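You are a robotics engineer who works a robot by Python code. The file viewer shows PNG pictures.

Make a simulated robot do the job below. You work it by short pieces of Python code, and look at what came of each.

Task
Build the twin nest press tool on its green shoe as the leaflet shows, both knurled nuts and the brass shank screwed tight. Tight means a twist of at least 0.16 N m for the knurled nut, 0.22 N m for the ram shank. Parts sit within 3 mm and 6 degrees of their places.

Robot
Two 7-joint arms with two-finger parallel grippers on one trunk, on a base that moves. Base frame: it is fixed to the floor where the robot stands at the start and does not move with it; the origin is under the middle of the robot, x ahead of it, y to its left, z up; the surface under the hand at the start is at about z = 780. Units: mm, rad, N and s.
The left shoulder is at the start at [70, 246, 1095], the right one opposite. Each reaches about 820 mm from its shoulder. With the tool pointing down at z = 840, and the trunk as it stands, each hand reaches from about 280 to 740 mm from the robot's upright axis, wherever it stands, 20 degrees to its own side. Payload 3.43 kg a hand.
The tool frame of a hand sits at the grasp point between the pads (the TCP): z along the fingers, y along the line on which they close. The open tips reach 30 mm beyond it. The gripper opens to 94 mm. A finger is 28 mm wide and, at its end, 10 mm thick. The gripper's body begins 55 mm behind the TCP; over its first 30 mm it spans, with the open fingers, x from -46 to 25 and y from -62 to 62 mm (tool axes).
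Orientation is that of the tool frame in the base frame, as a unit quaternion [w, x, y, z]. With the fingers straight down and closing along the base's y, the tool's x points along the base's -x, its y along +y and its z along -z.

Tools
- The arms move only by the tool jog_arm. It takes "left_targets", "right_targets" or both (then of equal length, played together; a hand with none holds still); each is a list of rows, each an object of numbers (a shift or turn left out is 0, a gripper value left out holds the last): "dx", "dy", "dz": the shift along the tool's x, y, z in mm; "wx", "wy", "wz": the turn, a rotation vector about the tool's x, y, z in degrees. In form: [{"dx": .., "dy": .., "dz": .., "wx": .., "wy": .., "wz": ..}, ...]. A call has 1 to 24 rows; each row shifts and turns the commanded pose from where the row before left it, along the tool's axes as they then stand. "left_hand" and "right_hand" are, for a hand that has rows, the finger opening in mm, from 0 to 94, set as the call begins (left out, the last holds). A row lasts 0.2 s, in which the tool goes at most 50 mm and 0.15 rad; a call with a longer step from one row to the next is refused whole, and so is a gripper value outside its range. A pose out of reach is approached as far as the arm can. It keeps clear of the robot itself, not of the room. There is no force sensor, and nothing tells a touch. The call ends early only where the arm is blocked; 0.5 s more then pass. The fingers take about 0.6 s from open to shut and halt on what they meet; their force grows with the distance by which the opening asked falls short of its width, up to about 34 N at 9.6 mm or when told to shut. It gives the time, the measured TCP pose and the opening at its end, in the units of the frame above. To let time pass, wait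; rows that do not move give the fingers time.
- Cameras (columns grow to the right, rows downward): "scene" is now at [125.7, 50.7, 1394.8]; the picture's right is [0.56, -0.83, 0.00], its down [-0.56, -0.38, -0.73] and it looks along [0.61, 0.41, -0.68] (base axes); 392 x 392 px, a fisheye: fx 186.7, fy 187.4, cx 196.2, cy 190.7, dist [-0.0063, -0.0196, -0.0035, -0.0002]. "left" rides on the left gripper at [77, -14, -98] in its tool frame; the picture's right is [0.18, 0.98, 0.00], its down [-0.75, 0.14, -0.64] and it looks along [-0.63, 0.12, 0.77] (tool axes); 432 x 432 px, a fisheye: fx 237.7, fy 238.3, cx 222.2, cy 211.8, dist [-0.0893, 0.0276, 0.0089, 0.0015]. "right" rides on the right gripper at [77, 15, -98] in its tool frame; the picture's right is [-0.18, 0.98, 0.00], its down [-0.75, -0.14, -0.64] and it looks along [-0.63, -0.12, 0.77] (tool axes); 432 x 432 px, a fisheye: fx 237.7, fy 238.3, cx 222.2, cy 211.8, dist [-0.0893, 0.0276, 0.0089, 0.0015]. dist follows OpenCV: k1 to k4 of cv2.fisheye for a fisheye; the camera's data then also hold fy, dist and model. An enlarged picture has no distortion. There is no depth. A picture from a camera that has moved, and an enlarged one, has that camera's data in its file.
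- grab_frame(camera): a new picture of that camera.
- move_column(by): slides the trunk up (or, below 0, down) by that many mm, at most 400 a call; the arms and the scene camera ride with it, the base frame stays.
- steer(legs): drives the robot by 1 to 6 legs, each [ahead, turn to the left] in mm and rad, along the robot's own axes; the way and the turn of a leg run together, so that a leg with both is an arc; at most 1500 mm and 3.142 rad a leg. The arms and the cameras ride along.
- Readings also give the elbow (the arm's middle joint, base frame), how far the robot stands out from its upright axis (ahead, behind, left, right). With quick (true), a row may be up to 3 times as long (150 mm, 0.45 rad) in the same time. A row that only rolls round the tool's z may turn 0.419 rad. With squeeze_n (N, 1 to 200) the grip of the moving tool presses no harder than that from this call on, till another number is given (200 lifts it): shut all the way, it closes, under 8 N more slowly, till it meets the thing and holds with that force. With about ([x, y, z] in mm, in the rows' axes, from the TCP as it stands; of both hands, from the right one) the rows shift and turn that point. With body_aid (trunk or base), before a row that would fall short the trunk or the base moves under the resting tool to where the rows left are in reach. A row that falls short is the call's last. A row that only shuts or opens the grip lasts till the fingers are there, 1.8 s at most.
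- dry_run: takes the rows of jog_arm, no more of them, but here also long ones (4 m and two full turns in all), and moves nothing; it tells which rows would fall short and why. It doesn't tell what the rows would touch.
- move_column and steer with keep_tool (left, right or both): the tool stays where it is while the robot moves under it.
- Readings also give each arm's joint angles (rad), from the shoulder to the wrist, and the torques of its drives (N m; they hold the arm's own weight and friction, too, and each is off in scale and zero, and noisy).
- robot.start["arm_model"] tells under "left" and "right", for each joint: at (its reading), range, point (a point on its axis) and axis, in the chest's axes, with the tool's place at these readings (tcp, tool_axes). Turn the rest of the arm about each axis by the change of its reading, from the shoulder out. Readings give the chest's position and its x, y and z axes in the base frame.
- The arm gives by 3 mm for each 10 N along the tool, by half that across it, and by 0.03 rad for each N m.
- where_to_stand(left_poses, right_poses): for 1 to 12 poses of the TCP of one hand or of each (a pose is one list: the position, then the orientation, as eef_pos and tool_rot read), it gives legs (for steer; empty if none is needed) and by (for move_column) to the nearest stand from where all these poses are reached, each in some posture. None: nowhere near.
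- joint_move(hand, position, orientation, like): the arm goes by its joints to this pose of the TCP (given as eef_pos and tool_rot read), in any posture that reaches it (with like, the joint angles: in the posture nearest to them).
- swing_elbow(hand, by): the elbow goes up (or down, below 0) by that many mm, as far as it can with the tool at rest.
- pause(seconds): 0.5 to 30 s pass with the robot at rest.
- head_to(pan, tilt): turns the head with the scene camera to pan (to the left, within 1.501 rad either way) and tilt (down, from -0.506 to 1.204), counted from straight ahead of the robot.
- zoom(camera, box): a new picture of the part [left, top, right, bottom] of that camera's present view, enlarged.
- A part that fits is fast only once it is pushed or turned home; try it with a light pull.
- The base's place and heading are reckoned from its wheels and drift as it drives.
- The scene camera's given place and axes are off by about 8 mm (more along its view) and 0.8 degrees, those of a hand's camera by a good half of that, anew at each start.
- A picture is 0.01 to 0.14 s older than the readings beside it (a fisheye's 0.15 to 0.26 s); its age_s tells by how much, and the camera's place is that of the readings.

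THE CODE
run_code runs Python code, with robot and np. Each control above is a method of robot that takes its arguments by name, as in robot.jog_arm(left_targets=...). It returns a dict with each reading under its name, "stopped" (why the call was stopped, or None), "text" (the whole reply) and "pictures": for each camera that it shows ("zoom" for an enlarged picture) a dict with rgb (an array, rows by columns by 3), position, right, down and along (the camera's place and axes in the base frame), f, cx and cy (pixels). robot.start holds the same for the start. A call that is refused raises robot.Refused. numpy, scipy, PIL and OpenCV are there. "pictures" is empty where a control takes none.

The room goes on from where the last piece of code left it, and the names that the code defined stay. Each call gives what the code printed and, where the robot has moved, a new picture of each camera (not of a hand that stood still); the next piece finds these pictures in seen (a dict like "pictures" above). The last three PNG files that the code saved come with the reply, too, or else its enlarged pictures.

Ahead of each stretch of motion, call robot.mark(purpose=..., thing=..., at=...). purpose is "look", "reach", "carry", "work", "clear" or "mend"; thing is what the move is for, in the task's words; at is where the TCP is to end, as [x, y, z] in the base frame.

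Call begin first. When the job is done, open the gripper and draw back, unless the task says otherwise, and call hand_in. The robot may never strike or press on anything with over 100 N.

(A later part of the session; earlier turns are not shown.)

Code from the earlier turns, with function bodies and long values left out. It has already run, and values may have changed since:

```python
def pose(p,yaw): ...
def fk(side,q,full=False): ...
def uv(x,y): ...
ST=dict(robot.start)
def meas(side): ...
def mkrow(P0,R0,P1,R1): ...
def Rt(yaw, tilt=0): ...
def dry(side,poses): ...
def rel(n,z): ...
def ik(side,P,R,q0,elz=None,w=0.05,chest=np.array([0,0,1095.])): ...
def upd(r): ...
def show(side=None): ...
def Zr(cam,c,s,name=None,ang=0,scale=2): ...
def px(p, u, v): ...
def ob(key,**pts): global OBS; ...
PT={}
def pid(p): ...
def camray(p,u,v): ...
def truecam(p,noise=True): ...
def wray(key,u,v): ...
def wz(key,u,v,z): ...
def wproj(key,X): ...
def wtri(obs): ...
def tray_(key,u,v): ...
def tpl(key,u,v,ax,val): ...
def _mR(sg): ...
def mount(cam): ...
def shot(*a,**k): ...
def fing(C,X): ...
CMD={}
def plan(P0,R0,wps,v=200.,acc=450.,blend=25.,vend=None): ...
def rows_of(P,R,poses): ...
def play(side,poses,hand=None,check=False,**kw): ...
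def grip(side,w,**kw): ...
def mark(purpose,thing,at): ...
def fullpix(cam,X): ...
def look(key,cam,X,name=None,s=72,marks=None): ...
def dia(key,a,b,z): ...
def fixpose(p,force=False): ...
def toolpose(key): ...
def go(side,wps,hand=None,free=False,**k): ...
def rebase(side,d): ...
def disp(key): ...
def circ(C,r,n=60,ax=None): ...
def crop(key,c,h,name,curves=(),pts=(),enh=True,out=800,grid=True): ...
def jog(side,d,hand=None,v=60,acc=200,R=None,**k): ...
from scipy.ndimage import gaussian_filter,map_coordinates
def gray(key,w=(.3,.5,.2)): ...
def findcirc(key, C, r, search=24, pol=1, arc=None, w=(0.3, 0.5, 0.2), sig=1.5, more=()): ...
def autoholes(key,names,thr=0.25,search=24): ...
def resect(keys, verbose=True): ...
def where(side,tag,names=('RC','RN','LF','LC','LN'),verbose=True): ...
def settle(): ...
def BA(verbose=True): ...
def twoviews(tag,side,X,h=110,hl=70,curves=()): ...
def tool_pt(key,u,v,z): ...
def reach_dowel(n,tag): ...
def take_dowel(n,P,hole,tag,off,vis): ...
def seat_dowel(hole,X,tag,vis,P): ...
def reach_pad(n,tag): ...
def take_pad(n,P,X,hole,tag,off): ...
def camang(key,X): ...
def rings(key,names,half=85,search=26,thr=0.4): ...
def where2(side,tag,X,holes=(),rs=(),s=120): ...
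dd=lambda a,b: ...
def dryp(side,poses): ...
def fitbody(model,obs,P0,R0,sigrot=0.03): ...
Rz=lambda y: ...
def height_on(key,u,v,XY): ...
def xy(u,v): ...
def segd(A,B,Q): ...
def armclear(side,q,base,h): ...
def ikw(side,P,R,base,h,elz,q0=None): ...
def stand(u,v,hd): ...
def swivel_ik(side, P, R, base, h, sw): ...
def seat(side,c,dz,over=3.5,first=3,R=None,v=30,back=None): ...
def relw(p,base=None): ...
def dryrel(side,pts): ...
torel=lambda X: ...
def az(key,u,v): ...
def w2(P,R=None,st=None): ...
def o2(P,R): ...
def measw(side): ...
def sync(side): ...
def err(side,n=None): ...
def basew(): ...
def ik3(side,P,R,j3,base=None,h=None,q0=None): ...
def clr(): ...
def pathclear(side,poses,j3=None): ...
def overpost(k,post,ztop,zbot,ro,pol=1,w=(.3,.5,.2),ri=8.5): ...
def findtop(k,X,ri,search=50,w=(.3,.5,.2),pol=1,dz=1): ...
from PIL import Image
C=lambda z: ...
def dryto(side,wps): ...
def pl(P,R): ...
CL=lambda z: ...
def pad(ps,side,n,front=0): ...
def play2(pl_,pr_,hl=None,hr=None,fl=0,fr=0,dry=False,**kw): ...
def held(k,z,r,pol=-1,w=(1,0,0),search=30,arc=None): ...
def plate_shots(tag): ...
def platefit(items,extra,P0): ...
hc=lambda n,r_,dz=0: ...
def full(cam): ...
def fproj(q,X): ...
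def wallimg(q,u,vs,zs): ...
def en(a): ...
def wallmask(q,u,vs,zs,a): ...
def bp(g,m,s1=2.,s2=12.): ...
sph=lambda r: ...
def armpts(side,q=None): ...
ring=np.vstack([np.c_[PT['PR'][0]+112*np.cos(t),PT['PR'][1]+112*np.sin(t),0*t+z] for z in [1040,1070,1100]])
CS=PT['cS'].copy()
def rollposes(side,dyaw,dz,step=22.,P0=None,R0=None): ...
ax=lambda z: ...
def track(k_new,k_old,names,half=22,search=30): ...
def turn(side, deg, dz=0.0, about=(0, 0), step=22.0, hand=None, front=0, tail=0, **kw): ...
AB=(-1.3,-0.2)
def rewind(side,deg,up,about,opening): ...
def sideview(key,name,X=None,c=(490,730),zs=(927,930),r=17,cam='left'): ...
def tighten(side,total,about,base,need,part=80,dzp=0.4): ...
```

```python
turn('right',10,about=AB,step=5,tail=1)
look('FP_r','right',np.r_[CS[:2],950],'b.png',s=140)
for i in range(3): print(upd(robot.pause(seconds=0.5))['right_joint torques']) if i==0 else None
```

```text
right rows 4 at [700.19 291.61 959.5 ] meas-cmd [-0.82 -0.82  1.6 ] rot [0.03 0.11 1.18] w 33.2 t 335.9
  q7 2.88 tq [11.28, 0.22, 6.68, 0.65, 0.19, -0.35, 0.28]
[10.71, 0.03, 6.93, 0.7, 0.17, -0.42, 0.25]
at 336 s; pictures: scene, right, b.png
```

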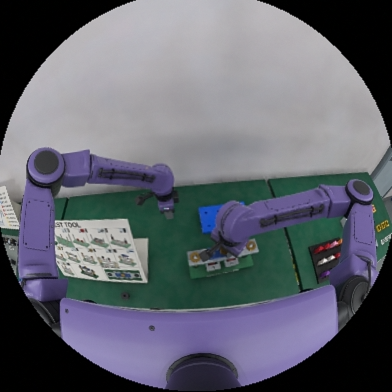

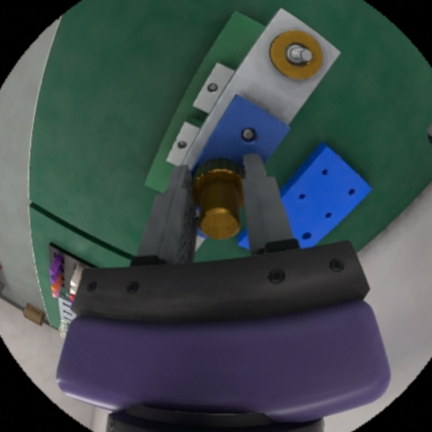

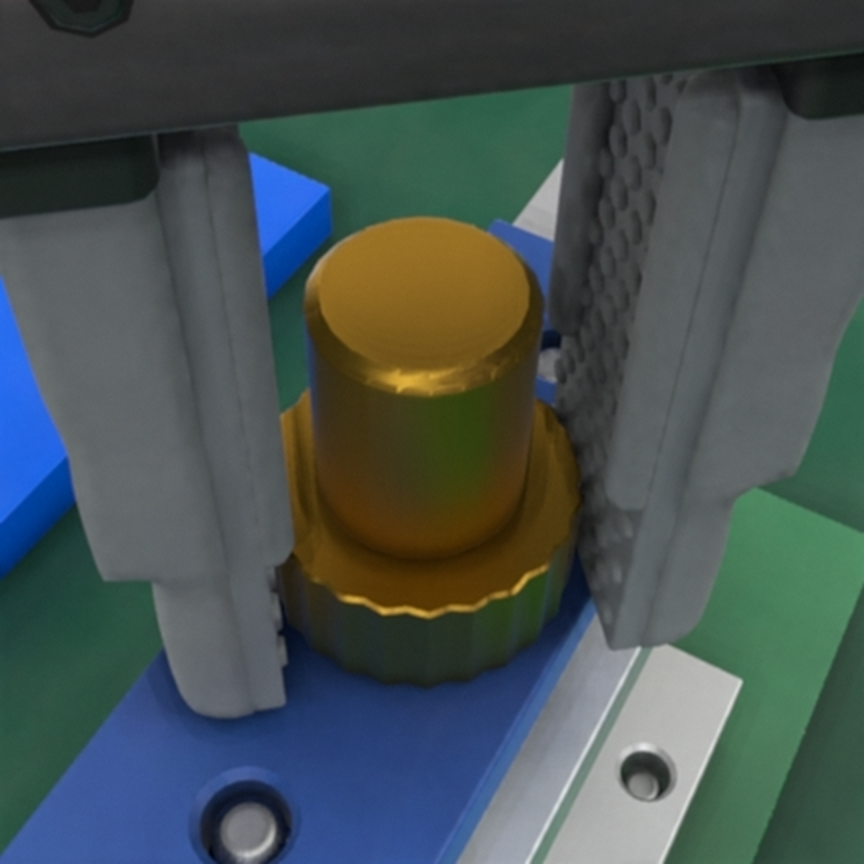

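```python
def knurl(k,ztop,ro,N=24,ctr=(-1.3,-0.2),name=None,w=(.6,.4,0),mode='ridge'):
    # phase of the knurl in the tool frame (deg), from the near rim of the top face
    P,R=toolpose(k);g=gaussian_filter(gray(k,w),1.0)
    th=np.radians(np.arange(-50,50.1,0.5));rs=np.arange(ro-3.5,ro+3.5,0.05)
    X=np.stack([ctr[0]+np.outer(rs,np.cos(th)),ctr[1]+np.outer(rs,np.sin(th)),np.full((len(rs),len(th)),ztop)],-1).reshape(-1,3)
    q=wproj(k,P+X@R.T);I=map_coordinates(g,[q[:,1],q[:,0]],order=1).reshape(len(rs),len(th))
    D=-np.gradient(gaussian_filter(I,(2,1)),axis=0);rr=rs[D.argmax(0)]
    A=np.c_[np.ones_like(th),np.cos(th),np.sin(th),np.cos(N*th),np.sin(N*th)];wt=np.ones(len(th))
    for it in range(5):
        c=np.linalg.lstsq(A*wt[:,None],rr*wt,rcond=None)[0];wt=1/np.maximum(1,np.abs(rr-A@c)/0.25)
    ph=np.degrees(np.arctan2(c[4],c[3]))/N-np.degrees(c[2]/ro)*-1
    yaw=np.degrees(np.arctan2(-R[0,1],R[1,1]))
    print(k,'tool phase %.1f'%(ph%(360/N)),'world phase %.1f'%((yaw-ph)%(360/N)),'amp %.2f'%np.hypot(c[3],c[4]),'yaw %.1f'%yaw,'fit',np.round(c[:3],1))
    if name: Image.fromarray(np.clip((I-I.min())/(I.max()-I.min())*255,0,255).astype(np.uint8)).resize((804,420)).save(name)
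    return ph
for k in ['FF_r','FJ_r','FK_r','FL_r','FM_r','FN_r','FO_r','FP_r']: knurl(k,18.3,17,name='a.png')
```

```text
FF_r tool phase 9.2 world phase 6.9 amp 0.22 yaw -73.8 fit [17.2  0.4  0.1]
FJ_r tool phase 10.7 world phase 6.0 amp 0.23 yaw -13.3 fit [17.2  0.1  0.1]
FK_r tool phase 0.6 world phase 5.9 amp 0.22 yaw -68.5 fit [17.  -0.3  0.1]
FL_r tool phase 1.7 world phase 9.4 amp 0.21 yaw -18.8 fit [17.2 -0.6  0.2]
FM_r tool phase 1.7 world phase 4.6 amp 0.23 yaw -23.8 fit [17.2 -0.1  0.1]
FN_r tool phase 7.2 world phase 14.0 amp 0.15 yaw -23.8 fit [17.1 -1.4  0.1]
FO_r tool phase 4.4 world phase 2.7 amp 0.06 yaw -23.0 fit [16.9 -2.   0.1]
FP_r tool phase 13.4 world phase 13.4 amp 0.02 yaw -33.2 fit [17.  -2.8  0.1]
at 336 s; pictures: a.png
```

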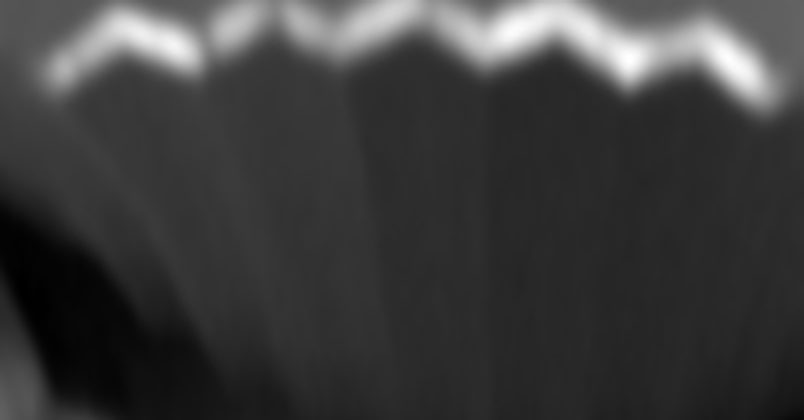

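```python
def rim(k,ztop,ro,ctr,span=45,w=(.6,.4,0),win=3.5):
    P,R=toolpose(k);g=gaussian_filter(gray(k,w),1.0)
    th=np.radians(np.arange(-span,span+.1,0.5));rs=np.arange(ro-win,ro+win,0.05)
    X=np.stack([ctr[0]+np.outer(rs,np.cos(th)),ctr[1]+np.outer(rs,np.sin(th)),np.full((len(rs),len(th)),ztop)],-1).reshape(-1,3)
    q=wproj(k,P+X@R.T);I=map_coordinates(g,[q[:,1],q[:,0]],order=1).reshape(len(rs),len(th))
    D=-np.gradient(gaussian_filter(I,(2,1)),axis=0);return th,rs[D.argmax(0)],I,R
def knurl(k,ztop,ro,N,ctr=(-1.3,-0.1),verbose=True,**kw):
    ctr=np.array(ctr,float)
    for it in range(5):
        th,rr,I,R=rim(k,ztop,ro,ctr,**kw)
        A=np.c_[np.cos(th),np.sin(th),np.cos(N*th),np.sin(N*th)];wt=np.ones(len(th))
        for j in range(5):
            c=np.linalg.lstsq(A*wt[:,None],(rr-ro)*wt,rcond=None)[0];wt=1/np.maximum(1,np.abs(rr-ro-A@c)/0.25)
        ctr+=c[:2]
    ph=np.degrees(np.arctan2(c[3],c[2]))/N;yaw=np.degrees(np.arctan2(-R[0,1],R[1,1]))
    if verbose: print(k,N,'tool phase %.1f'%(ph%(360/N)),'world phase %.1f'%((yaw-ph)%(360/N)),'amp %.2f'%np.hypot(c[2],c[3]),'yaw %.1f'%yaw,'ctr',np.round(ctr,1))
    return ph,np.hypot(c[2],c[3])
for N in [20,22,24,26]: knurl('FK_r',18.3,17.2,N)
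for k in ['FF_r','FJ_r','FK_r','FL_r','FM_r','FN_r','FO_r','FP_r']: knurl(k,18.3,17.2,24)
```

```text
FK_r 20 tool phase 17.3 world phase 4.2 amp 0.02 yaw -68.5 ctr [-1.8 -0.1]
FK_r 22 tool phase 15.3 world phase 14.3 amp 0.16 yaw -68.5 ctr [-1.8 -0.1]
FK_r 24 tool phase 14.5 world phase 7.0 amp 0.22 yaw -68.5 ctr [-1.8 -0.1]
FK_r 26 tool phase 13.7 world phase 0.9 amp 0.16 yaw -68.5 ctr [-1.8 -0.1]
FF_r 24 tool phase 8.7 world phase 7.5 amp 0.23 yaw -73.8 ctr [-0.9 -0.1]
FJ_r 24 tool phase 10.3 world phase 6.5 amp 0.24 yaw -13.3 ctr [-1.3 -0.1]
FK_r 24 tool phase 14.5 world phase 7.0 amp 0.22 yaw -68.5 ctr [-1.8 -0.1]
FL_r 24 tool phase 0.6 world phase 10.5 amp 0.23 yaw -18.8 ctr [-1.9 -0. ]
FM_r 24 tool phase 1.0 world phase 5.3 amp 0.24 yaw -23.8 ctr [-1.4 -0.1]
FN_r 24 tool phase 5.9 world phase 0.4 amp 0.23 yaw -23.8 ctr [-2.8 -0. ]
FO_r 24 tool phase 3.4 world phase 3.7 amp 0.24 yaw -23.0 ctr [-3.6 -0.1]
FP_r 24 tool phase 7.9 world phase 3.9 amp 0.23 yaw -33.2 ctr [-4.3 -0. ]
at 336 s; pictures: none, as the robot has not moved
```

```python
P0,R0_=CMD['right'];Pn=P0+[1.0,-0.9,0.5]
o=np.array([AB[0],AB[1],0]);A0=Pn+R0_@o
ps=[(P0+[0,0,.3],R0_),(Pn,R0_)]+[(A0-(R0_@Rz(-a))@o,R0_@Rz(-a)) for a in [6,14,22,30,36]]
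play('right',ps,hand=44);err('right');print('open',ST['right_joint torques'][6])
grip('right',0);print('shut',ST['right_joint torques'][6])
look('FQ_r','right',np.r_[CS[:2],950],None,s=140);knurl('FQ_r',17.5,17.2,24,ctr=(-2,0))
for i in range(4):
    turn('right',5,about=AB,step=8)
look('FR_r','right',np.r_[CS[:2],950],'b.png',s=140);knurl('FR_r',17.5,17.2,24,ctr=(-2,0))
```

```text
right rows None at [702.5  288.72 960.  ] meas-cmd [ 0.83 -2.07  1.6 ] rot [-0.    0.11  0.6 ] w 44.3 t 338.6
open 0.08
right rows None at [702.5  288.92 960.  ] meas-cmd [ 0.83 -1.87  1.6 ] rot [0.  0.  0.6] w 33.4 t 339.1
shut 0.13
FQ_r 24 tool phase 12.8 world phase 4.5 amp 0.23 yaw 2.3 ctr [-0.8  0.1]
right rows 2 at [702.3  289.02 960.  ] meas-cmd [ 0.61 -1.88  1.6 ] rot [ 0.11 -0.    1.13] w 33.6 t 340.0
  q7 2.33 tq [11.31, -0.31, 7.45, 1.03, -0.04, -0.14, 0.32]
right rows 2 at [701.99 290.52 960.3 ] meas-cmd [ 0.28 -0.5   1.9 ] rot [0.01 0.11 0.97] w 32.8 t 340.9
  q7 2.42 tq [11.48, -0.85, 7.43, 0.76, -0.08, -0.24, 0.15]
right rows 2 at [702.09 290.62 960.3 ] meas-cmd [ 0.34 -0.51  1.9 ] rot [0.01 0.11 1.83] w 32.6 t 341.7
  q7 2.50 tq [10.89, -0.35, 7.21, 1.06, 0.24, 0.29, 0.68]
right rows 2 at [702.19 290.82 960.3 ] meas-cmd [ 0.39 -0.41  1.9 ] rot [0.04 0.23 1.51] w 33.0 t 342.8
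  q7 2.58 tq [11.7, -0.11, 7.87, 0.08, -0.27, -0.05, 0.6]
FR_r 24 tool phase 9.2 world phase 4.0 amp 0.24 yaw -16.8 ctr [-1.6  0.1]
at 343 s; pictures: scene, right, b.png
```

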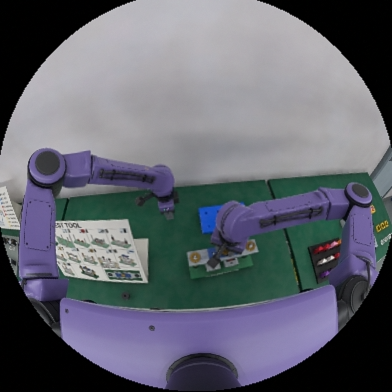

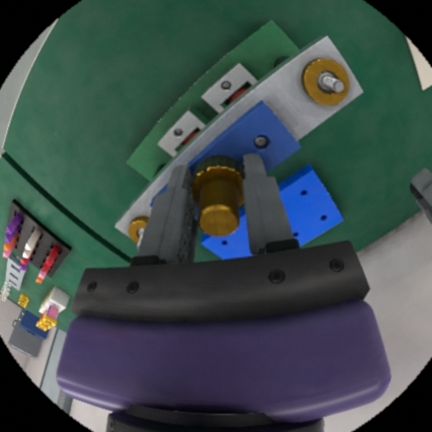

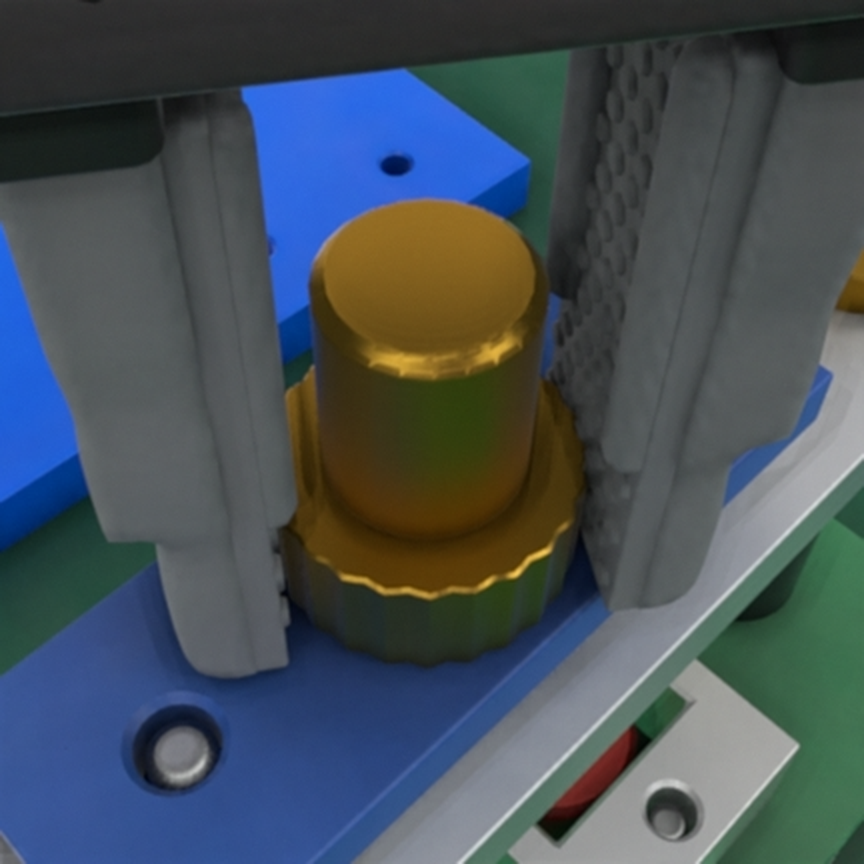

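```python
b=basew();h=ST['chest position'][2];ql=np.array(ST['left_joint angles']);qr=np.array(ST['right_joint angles'])
for j3 in [0.8,1.0,1.2]:
    q,er=ik3('left',np.r_[PT['PR'][:2],965],Rt(50),j3,b,h,np.array([1.97,-.19,1.08,1.63,-.81,-1.2,2.6]));print(q,round(er,1))
WR=np.array([860,0,900.]);RW=Rt(65)
for j3 in [1.0,1.6]:
    q,er=ik3('right',WR,RW,j3,b,h,np.array([1.2,.8,1.6,1.5,-1.3,-1.5,0]));sh,el,wr,tcp=armpts('right',q);print(q,round(er,1),el,'fore',segd(el,wr,ring),'upper',segd(sh,el,ring),'hand',segd(wr,tcp,ring))
P0,R0_=CMD['right'];P0=P0.copy()
pR=[(P0,R0_)]*2+plan(P0,R0_,[(P0+[0,0,62],R0_,12),(np.array([800,110,1005.]),Rt(35),70),(WR,RW)],220,400)
PL0=CMD['left'][0].copy();YN0=48.;HP=np.r_[PT['PR'][:2],976.]+[1.5,1.5,0]
pL=plan(*CMD['left'],[(np.array([830,370,985.]),Rt(-25),60),(HP+[28,22,12],Rt(YN0-8),18),(HP,Rt(YN0))],200,400)
print(len(pR),len(pL),pathclear('left',pL[::2]))
n=max(len(pR),len(pL)+6);A_=pad(pL,'left',n,6);B_=pad(pR,'right',n)
for (a,Ra),(b_,Rb_) in zip(A_,B_):
    ca,cb=a+Ra@[90,0,-110],b_+Rb_@[90,0,-110]
    print(np.round(a),np.round(b_),round(np.linalg.norm((a-b_)[:2])),round(np.linalg.norm(ca-cb)),end=' | ')
print(robot.dry_run(left_targets=rows_of(*CMD['left'],A_[1::2]+[A_[-1]]),right_targets=rows_of(*CMD['right'],B_[1::2]+[B_[-1]]))['text'])
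```

```text
[ 1.82 -0.4   1.1   1.4  -0.85 -1.25  2.69] 1.9
[ 1.81 -0.4   1.11  1.39 -0.86 -1.27  2.7 ] 0.7
[ 1.68 -0.35  1.2   1.39 -0.98 -1.41  2.78] 0.0
[ 1.65  1.41  1.    1.89 -1.36 -1.3  -0.09] 0.0 [ 611.17 -164.44 1244.29] fore 122.74632021658023 upper 213.57667402237476 hand 122.36457565103397
[ 1.1   1.44  1.6   1.89 -1.38 -1.39 -0.07] 0.0 [ 601.52 -167.08 1224.3 ] fore 122.6923451629977 upper 212.93862361827178 hand 122.36456587218035
17 19 {'fore': 86, 'wrist': 92, 'cam': 53}
[851. 510. 901.] [702. 291. 958.] 265 350 | [851. 510. 901.] [702. 291. 958.] 265 350 | [851. 510. 901.] [702. 291. 966.] 265 352 | [851. 510. 901.] [702. 291. 990.] 265 357 | [851. 510. 901.] [ 705.  285. 1019.] 268 370 | [851. 510. 901.] [ 719.  260. 1018.] 283 393 | [850. 506. 903.] [ 733.  234. 1016.] 297 413 | [848. 494. 911.] [ 747.  207. 1013.] 304 422 | [845. 473. 923.] [ 761.  181. 1011.] 304 421 | [842. 451. 936.] [ 775.  155. 1008.] 303 418 | [839. 429. 949.] [ 788.  132. 1002.] 302 414 | [835. 407. 962.] [802. 107. 992.] 303 413 | [830. 385. 972.] [820.  74. 970.] 311 420 | [824. 364. 979.] [835.  46. 943.] 319 428 | [819. 348. 983.] [849.  20. 919.] 329 439 | [812. 331. 985.] [857.   5. 905.] 329 437 | [805. 314. 986.] [860.   0. 900.] 319 420 | [797. 297. 986.] [860.   0. 900.] 304 395 | [790. 280. 987.] [860.   0. 900.] 289 371 | [782. 263. 987.] [860.   0. 900.] 275 347 | [774. 246. 987.] [860.   0. 900.] 261 323 | [767. 231. 988.] [860.   0. 900.] 249 302 | [755. 215. 984.] [860.   0. 900.] 239 284 | [740. 203. 978.] [860.   0. 900.] 236 273 | [735. 199. 976.] [860.   0. 900.] 235 270 | every row is in reach
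at 343 s; pictures: scene
```

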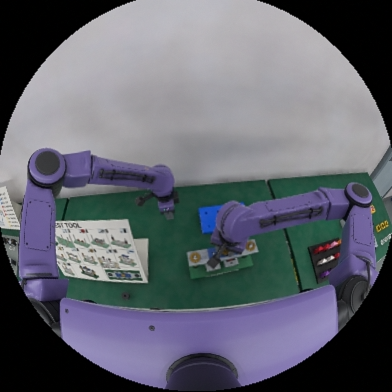

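```python
mark('carry','knurled nut',np.r_[PT['PR'][:2],960])
play2(pL,pR,hr=52,fl=6);settle();show()
look('GA_l','left',np.r_[PT['PR'][:2],940],'a.png',s=130)
look('GA_l2','left',[PT['sNR'],PT['sFR'],PT['qRN']],'b.png',s=170)
look('GA_r','right',np.r_[PT['PR'][:2],930],'c.png',s=72)
for k in ['GA_l','GA_l2','GA_r']: print(k,{n:np.round(wproj(k,PT[n])).tolist() for n in ['PR','PRs','sNR','sFR','qRF','qRN','Rc2','Rc3','Rh1','Rh2','T4','tNR']})
```

```text
left rows 25 at [733.89 196.96 975.8 ] meas-cmd [-1.02 -1.83 -0.2 ] rot [-0.1  -0.05  0.3 ] w 30.7 t 349.9
right rows 25 at [862.43   0.7  900.5 ] meas-cmd [2.43 0.7  0.5 ] rot [ 0.16 -0.03  0.59] w 52.0 t 349.9
left [735.5 194.6 975.8] yaw 48.26 tilt -0.05 roll -0.10 w 30.7 q [ 1.82 -0.39  1.15  1.4  -0.85 -1.31  2.68] elb [682.1, 496.5, 1303.0]
right [863.3  -2.  900.5] yaw 65.35 tilt 0.16 roll 0.03 w 52.0 q [ 1.24  1.44  1.47  1.88 -1.36 -1.38 -0.09] elb [605.6, -168.3, 1226.8]
t 350.4 base [381.6, 330.1, 0.173] chest [381.1, 330.5, 1251.8]
GA_l {'PR': [434.0, 448.0], 'PRs': [433.0, 524.0], 'sNR': [342.0, 1141.0], 'sFR': [702.0, 677.0], 'qRF': [684.0, 525.0], 'qRN': [442.0, 819.0], 'Rc2': [130.0, 758.0], 'Rc3': [418.0, 468.0], 'Rh1': [73.0, 627.0], 'Rh2': [296.0, 422.0], 'T4': [982.0, 414.0], 'tNR': [1046.0, 573.0]}
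GA_l2 {'PR': [373.0, 78.0], 'PRs': [373.0, 119.0], 'sNR': [324.0, 452.0], 'sFR': [518.0, 202.0], 'qRF': [508.0, 120.0], 'qRN': [377.0, 278.0], 'Rc2': [209.0, 245.0], 'Rc3': [364.0, 89.0], 'Rh1': [179.0, 174.0], 'Rh2': [299.0, 64.0], 'T4': [669.0, 60.0], 'tNR': [703.0, 145.0]}
GA_r {'PR': [215.0, 440.0], 'PRs': [332.0, 559.0], 'sNR': [540.0, 1149.0], 'sFR': [958.0, 888.0], 'qRF': [555.0, 569.0], 'qRN': [213.0, 700.0], 'Rc2': [418.0, 907.0], 'Rc3': [742.0, 749.0], 'Rh1': [422.0, 842.0], 'Rh2': [667.0, 729.0], 'T4': [1252.0, 747.0], 'tNR': [1251.0, 827.0]}
at 350 s; pictures: scene, right, left, a.png, b.png, c.png
```

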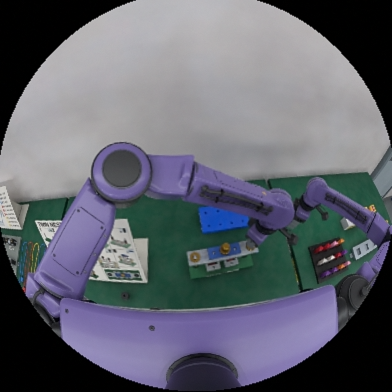

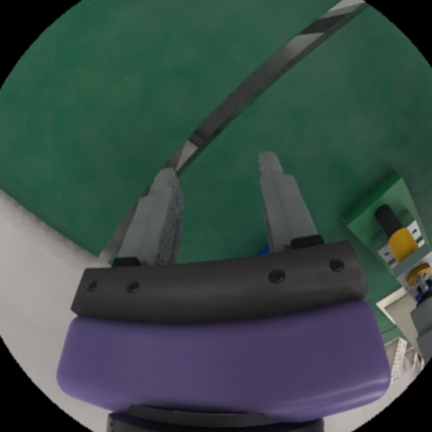

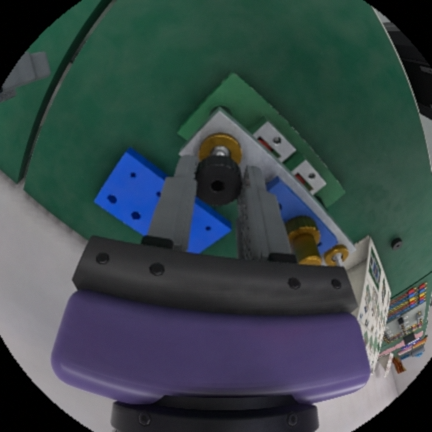

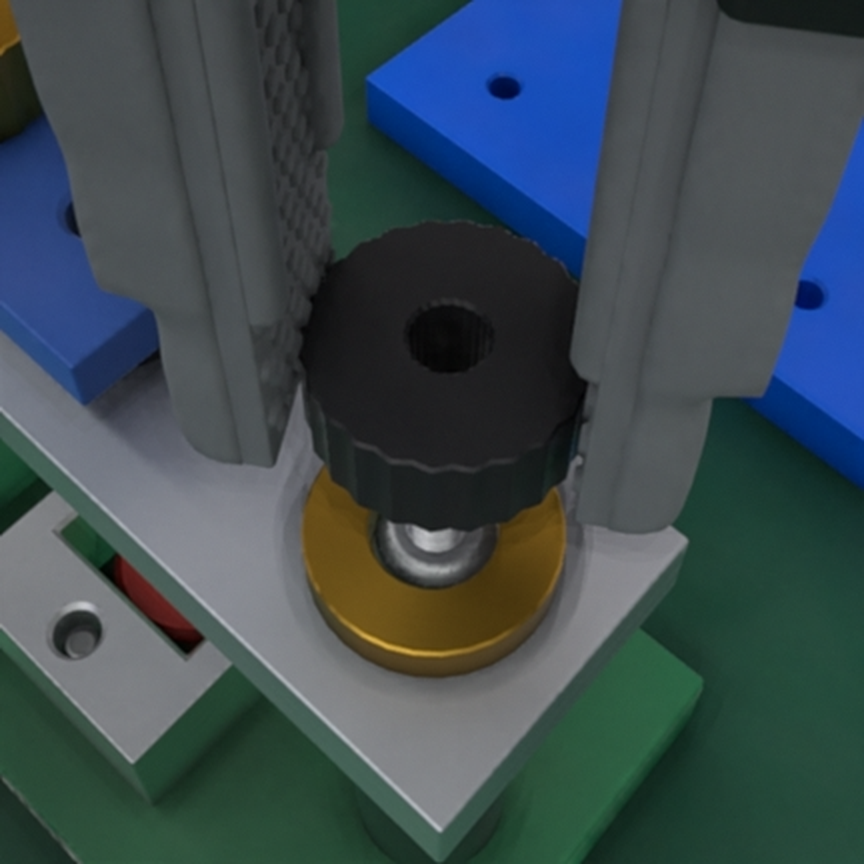

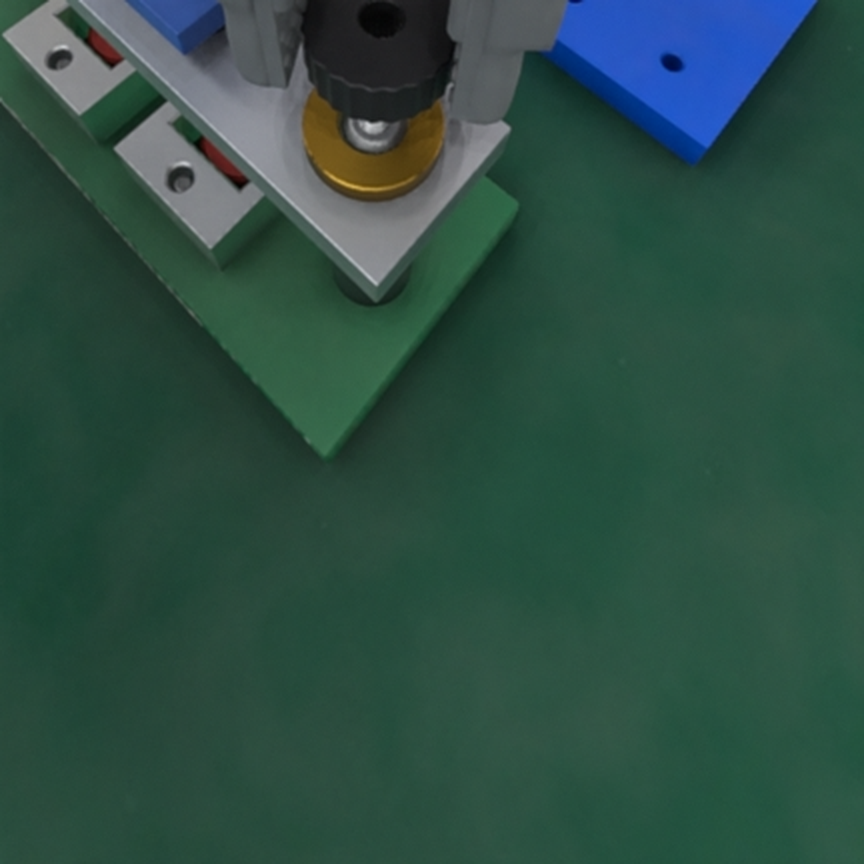

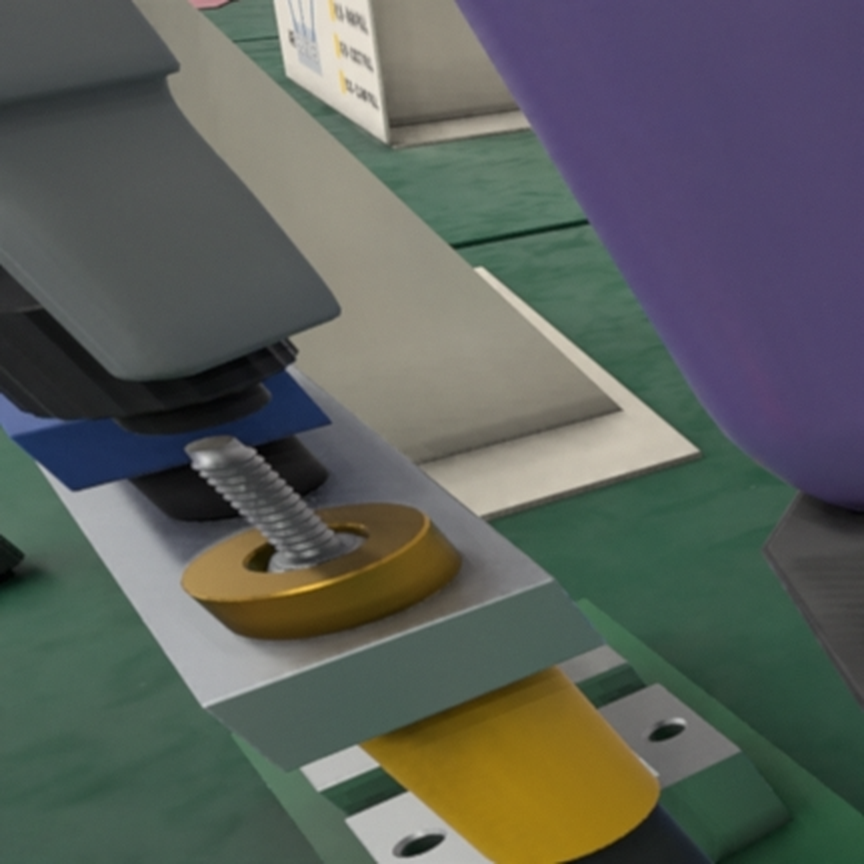

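```python
ob('GA_l2',sNR=(326,458),sFR=(519,205),qRF=(510,127),qRN=(376,289),Rc2=(212,249),Rh1=(180,178),T4=(672,62),tNR=(707,148),Lh1=(59,58))
ob('GA_r',PR=(211,444),qRF=(552,579),qRN=(205,706),Rh1=(420,845),Rh2=(667,730))
k='GA_l';P,R=resect([k]);resect(['GA_r'])
eN,XN=findtop(k,P+R@[0,0,20.3],4.5,search=25,dz=0.5)
s,v=findcirc(k,np.r_[PT['PR'][:2],913],17,12,pol=-1,w=(1,0,0),arc=(camang(k,PT['PR'])-110,camang(k,PT['PR'])+110));Xb=wz(k,*(wproj(k,np.r_[PT['PR'][:2],913])+s),913);print('bush',Xb-PT['PR'],v)
ax=lambda z:P+R@[eN[0],eN[1],z]
print('stud-nut',PT['PR']-ax(39.5))
crop(k,(440,450),260,'a.png',[circ(ax(20.3),16),circ(ax(20.3),4.5),circ(ax(34),16),circ(np.r_[PT['PR'][:2],913],17),circ(np.r_[PT['PR'][:2],912],4)])
crop('GA_r',(230,450),200,'b.png',[circ(ax(34),16),circ(ax(38),10),circ(PT['PR'],3),circ(np.r_[PT['PR'][:2],913],17)])
```

```text
resect left [735.15 197.9  975.59] n 9 chi2 54.3 true-cmd [ 0.23 -0.89 -0.41]
resect right [863.42   1.58 901.42] n 5 chi2 30.0 true-cmd [3.42 1.58 1.42]
found [3.75 1.25] 0.55 in tool [ 0.08 -0.41 20.3 ] at [735.32 197.51 955.3 ]
bush [ -0.05   0.11 -17.06] 0.4571884566346975
stud-nut [-1.82 -0.16 -6.04]
at 350 s; pictures: a.png, b.png
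```

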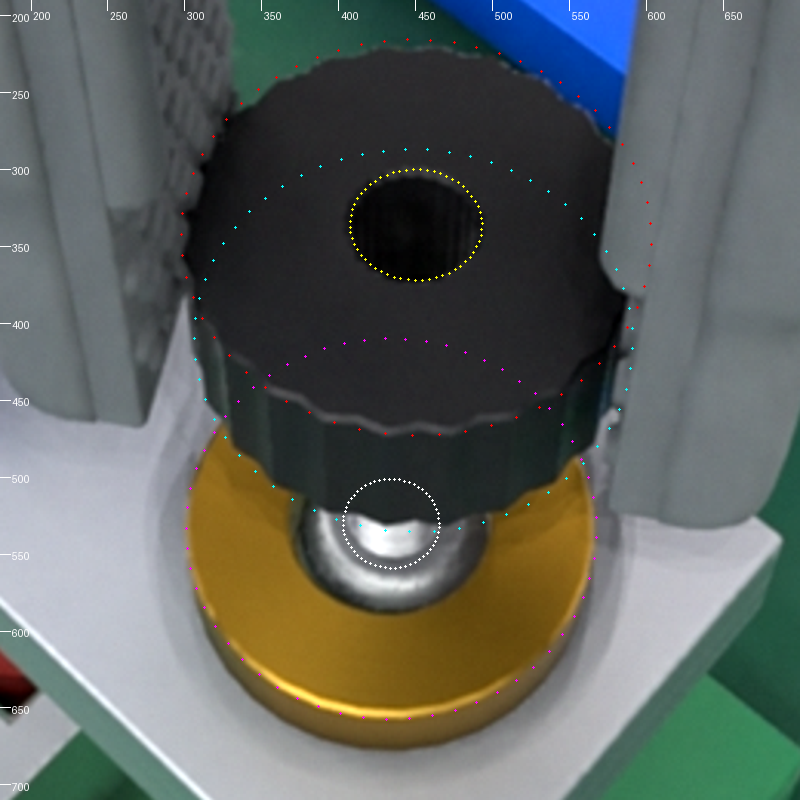

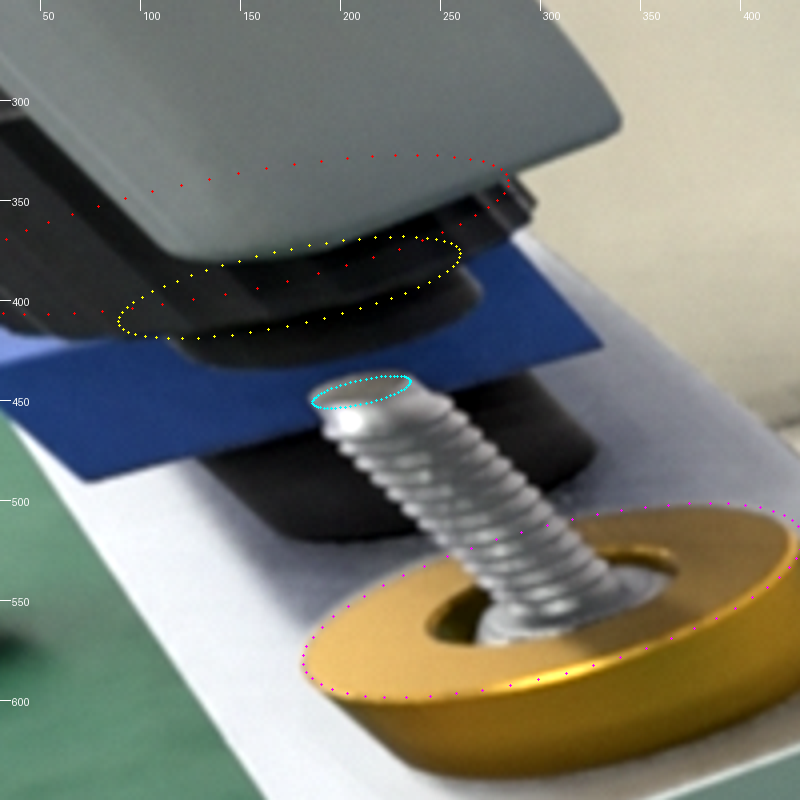

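```python
def vline(k1,q1,k2,q2):
    o1,d1=wray(k1,*q1);o2_,d2=wray(k2,*q2);t=np.linalg.solve(np.c_[d1[:2],-d2[:2]],(o2_-o1)[:2]);return o1+t[0]*d1,o2_+t[1]*d2
A,B=vline('GA_l',wproj('GA_l',XN),'GA_r',(194,412));print(A,B,R.T@(A-P),R.T@(B-P),'stud-nut',PT['PR']-B)
crop('GA_l',(440,450),260,'a.png',[circ(A,16),circ(A,4.5),circ(A-[0,0,14],16)])
crop('GA_r',(230,450),200,'b.png',[circ(A-[0,0,14],16),circ(B,9),circ(PT['PR'],3)])
```

```text
[735.13 197.21 955.83] [735.13 197.21 934.84] [ 0.43 -0.47 19.76] [ 0.33 -0.49 40.75] stud-nut [-1.72  0.08 -4.79]
at 350 s; pictures: a.png, b.png
```

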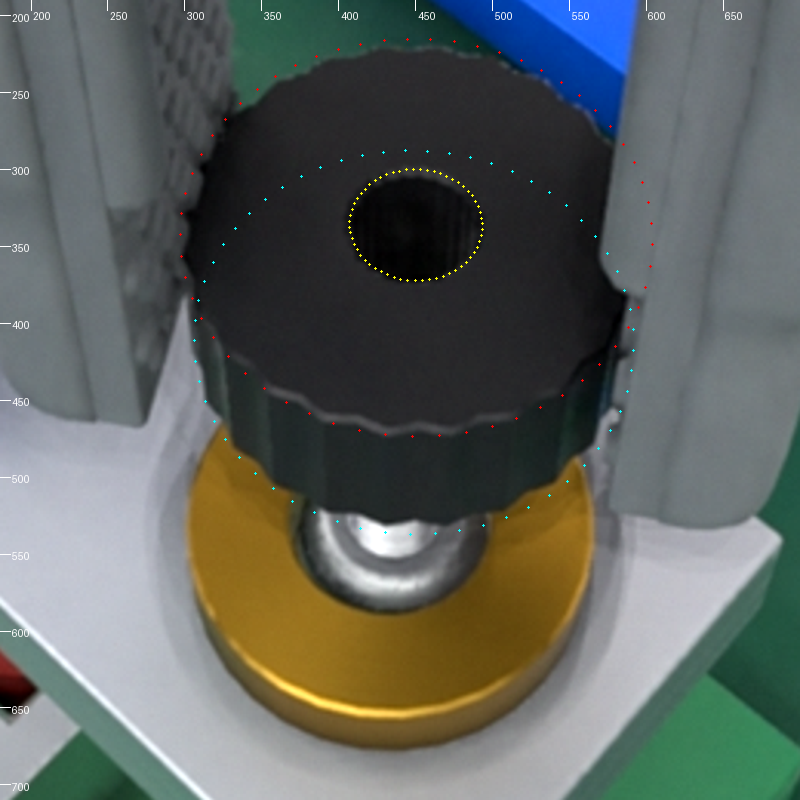

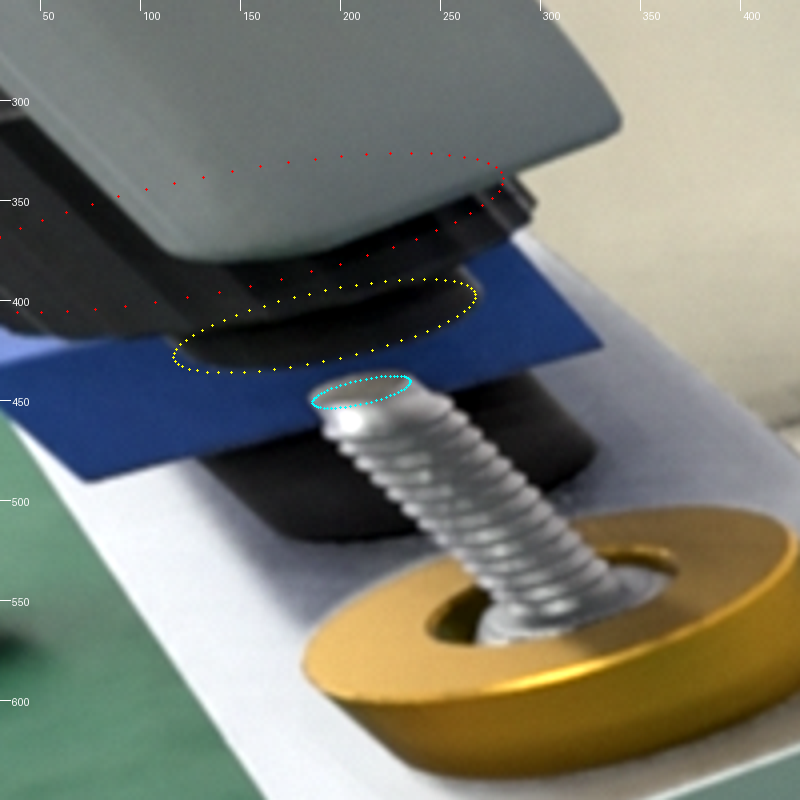

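```python
P0,Rq=CMD['left'];P0=P0.copy();c=np.array([-1.7,-0.1,0])
play('left',[(P0+c*.6+[0,0,-.8],Rq),(P0+c+[0,0,-2.2],Rq),(P0+c+[0,0,-4.5],Rq),(P0+c+[0,0,-7],Rq),(P0+c+[0,0,-9],Rq),(P0+c+[0,0,-9],Rq)]);err('left');print(ST['left_joint torques'])
look('GB_r','right',np.r_[PT['PR'][:2],930],None,s=72);crop('GB_r',(260,480),200,'b.png',[circ(np.r_[PT['PR'][:2],z],9) for z in (926,913)])
look('GB_l','left',np.r_[PT['PR'][:2],935],'a.png',s=130)
```

```text
left rows None at [733.1  196.15 968.3 ] meas-cmd [-0.12 -2.54  1.3 ] rot [-0.15  0.06  0.51] w 30.2 t 351.7
[11.91, 3.09, 6.09, -2.17, -0.27, -0.03, 0.06]
at 352 s; pictures: scene, left, b.png, a.png
```

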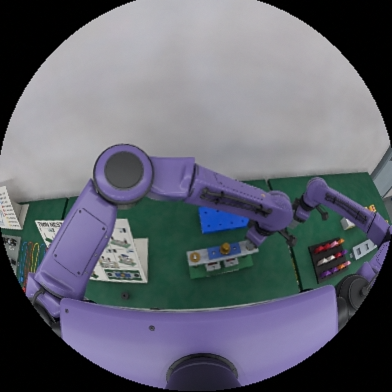

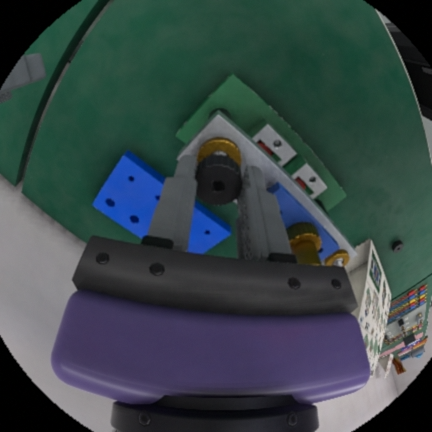

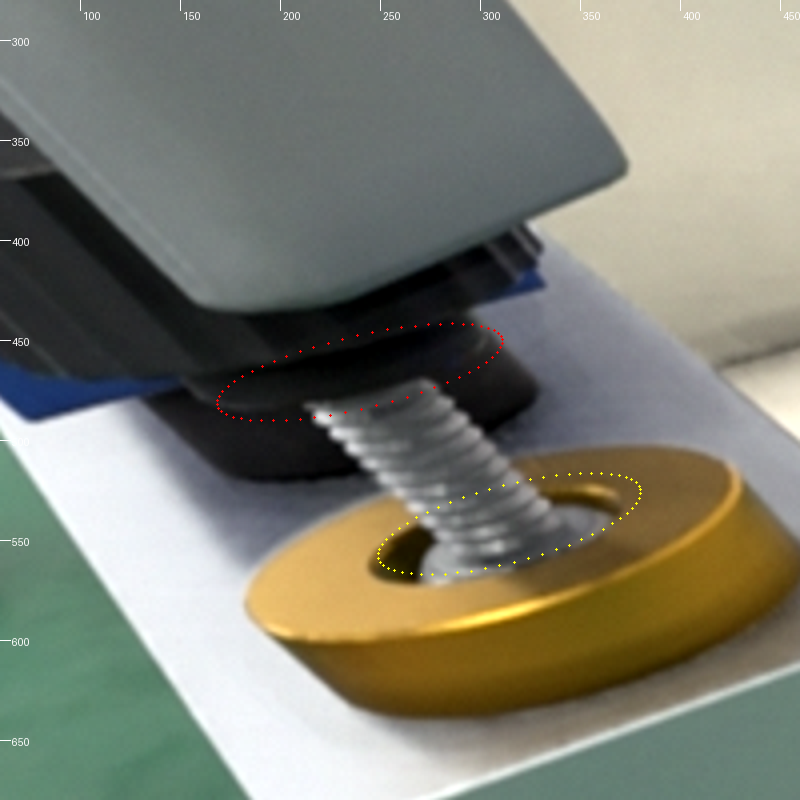

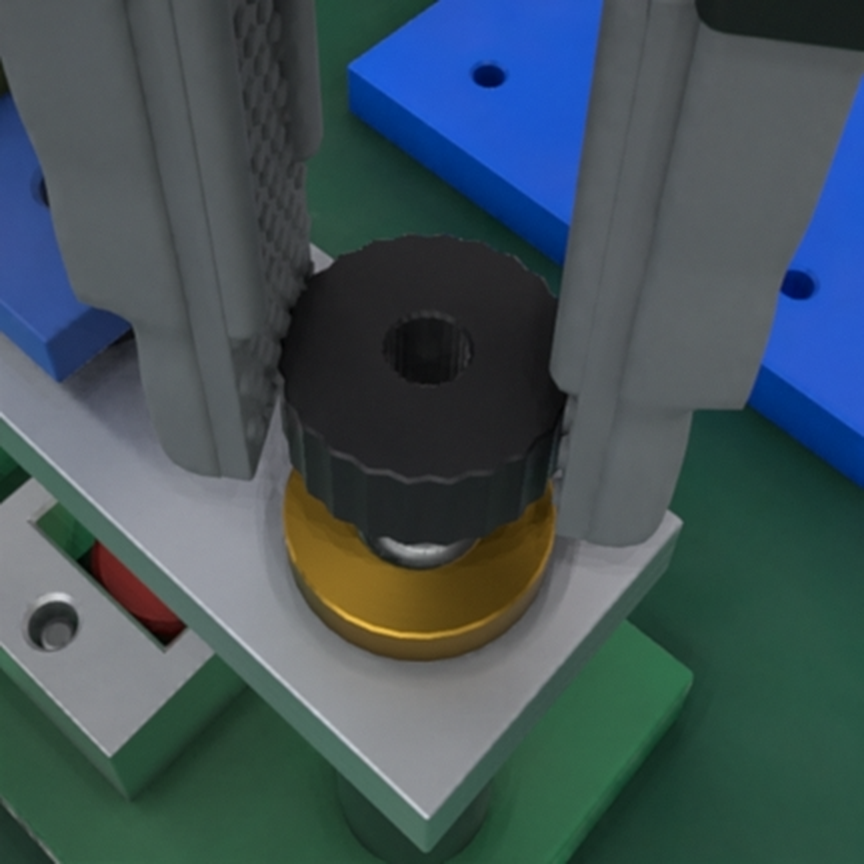

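```python
def push(side,dz,n=3,tail=1):
    P0,Rq=CMD[side];P0=P0.copy();play(side,[(P0+[0,0,-dz*(i+1)/n],Rq) for i in range(n)]+[(P0+[0,0,-dz],Rq)]*tail);err(side);print(ST[side+'_joint torques'])
    return measw(side)[0][2]-CMD[side][0][2]
def nutside(key,name):
    look(key,'right',np.r_[PT['PR'][:2],930],None,s=72);crop(key,(280,500),160,name,[circ(np.r_[PT['PR'][:2],z],9) for z in (918,913)])
g=push('left',6.5)
if g<2.6: g=push('left',4.5)
nutside('GC_r','b.png')
```

```text
left rows None at [732.   195.15 959.1 ] meas-cmd [-1.21 -3.54 -1.4 ] rot [-0.15  0.06  0.51] w 30.6 t 352.9
[12.33, 4.51, 5.32, -1.79, -0.3, -0.36, 0.03]
left rows None at [731.9  195.15 959.1 ] meas-cmd [-1.31 -3.54  3.1 ] rot [-0.21 -0.09  0.51] w 30.7 t 353.9
[10.08, 1.95, 3.78, -1.03, -0.25, -0.23, 0.02]
at 354 s; pictures: scene, left, b.png
```

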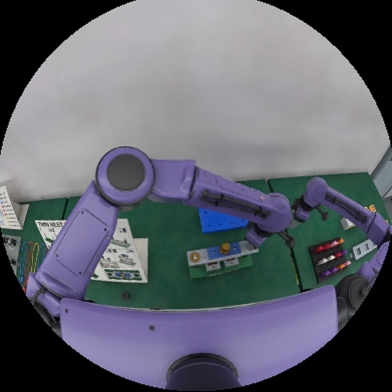

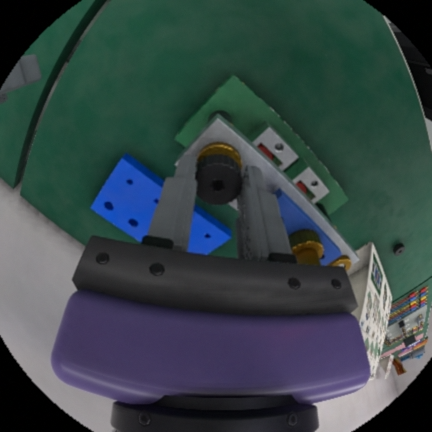

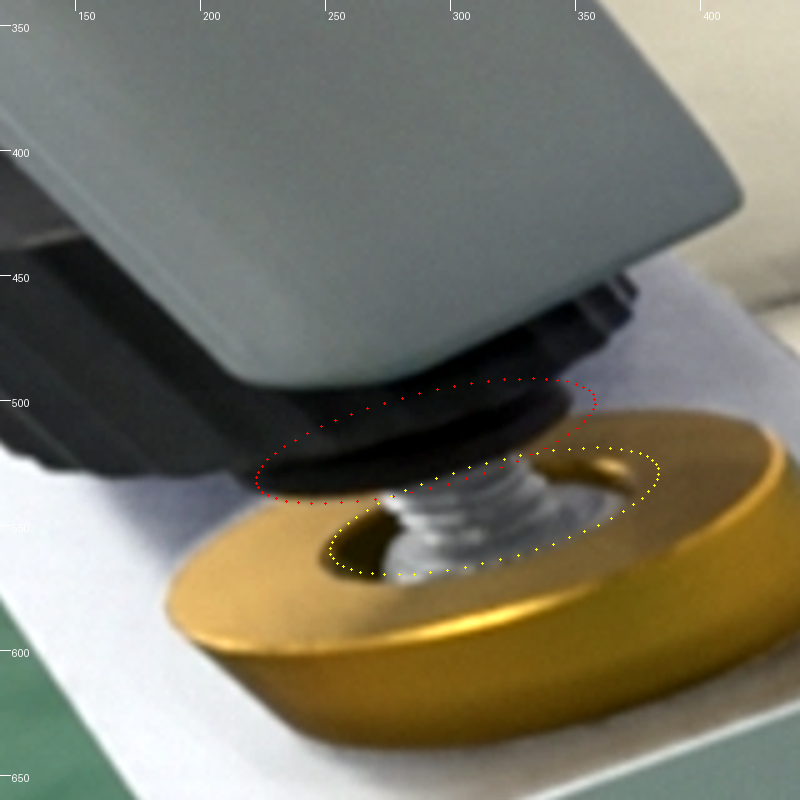

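```python
t=dryp('left',rollposes('left',-312,0));print(t);assert 'every row' in t
mark('work','knurled nut',np.r_[PT['PR'][:2],953])
NB=(0.,-0.2)
turn('left',312,dz=0.3,about=NB,step=20,tail=1)
nutside('GD_r','b.png');look('GD_l','left',np.r_[PT['PR'][:2],935],'a.png',s=130)
```

```text
every row is in reach
left rows 18 at [733.   195.95 959.7 ] meas-cmd [-0.17 -2.58  4.  ] rot [-0.15 -0.17  0.57] w 30.7 t 358.0
  q7 -2.50 tq [10.05, -4.19, 5.05, 2.88, 0.03, -0.13, -0.07]
at 358 s; pictures: scene, left, b.png, a.png
```

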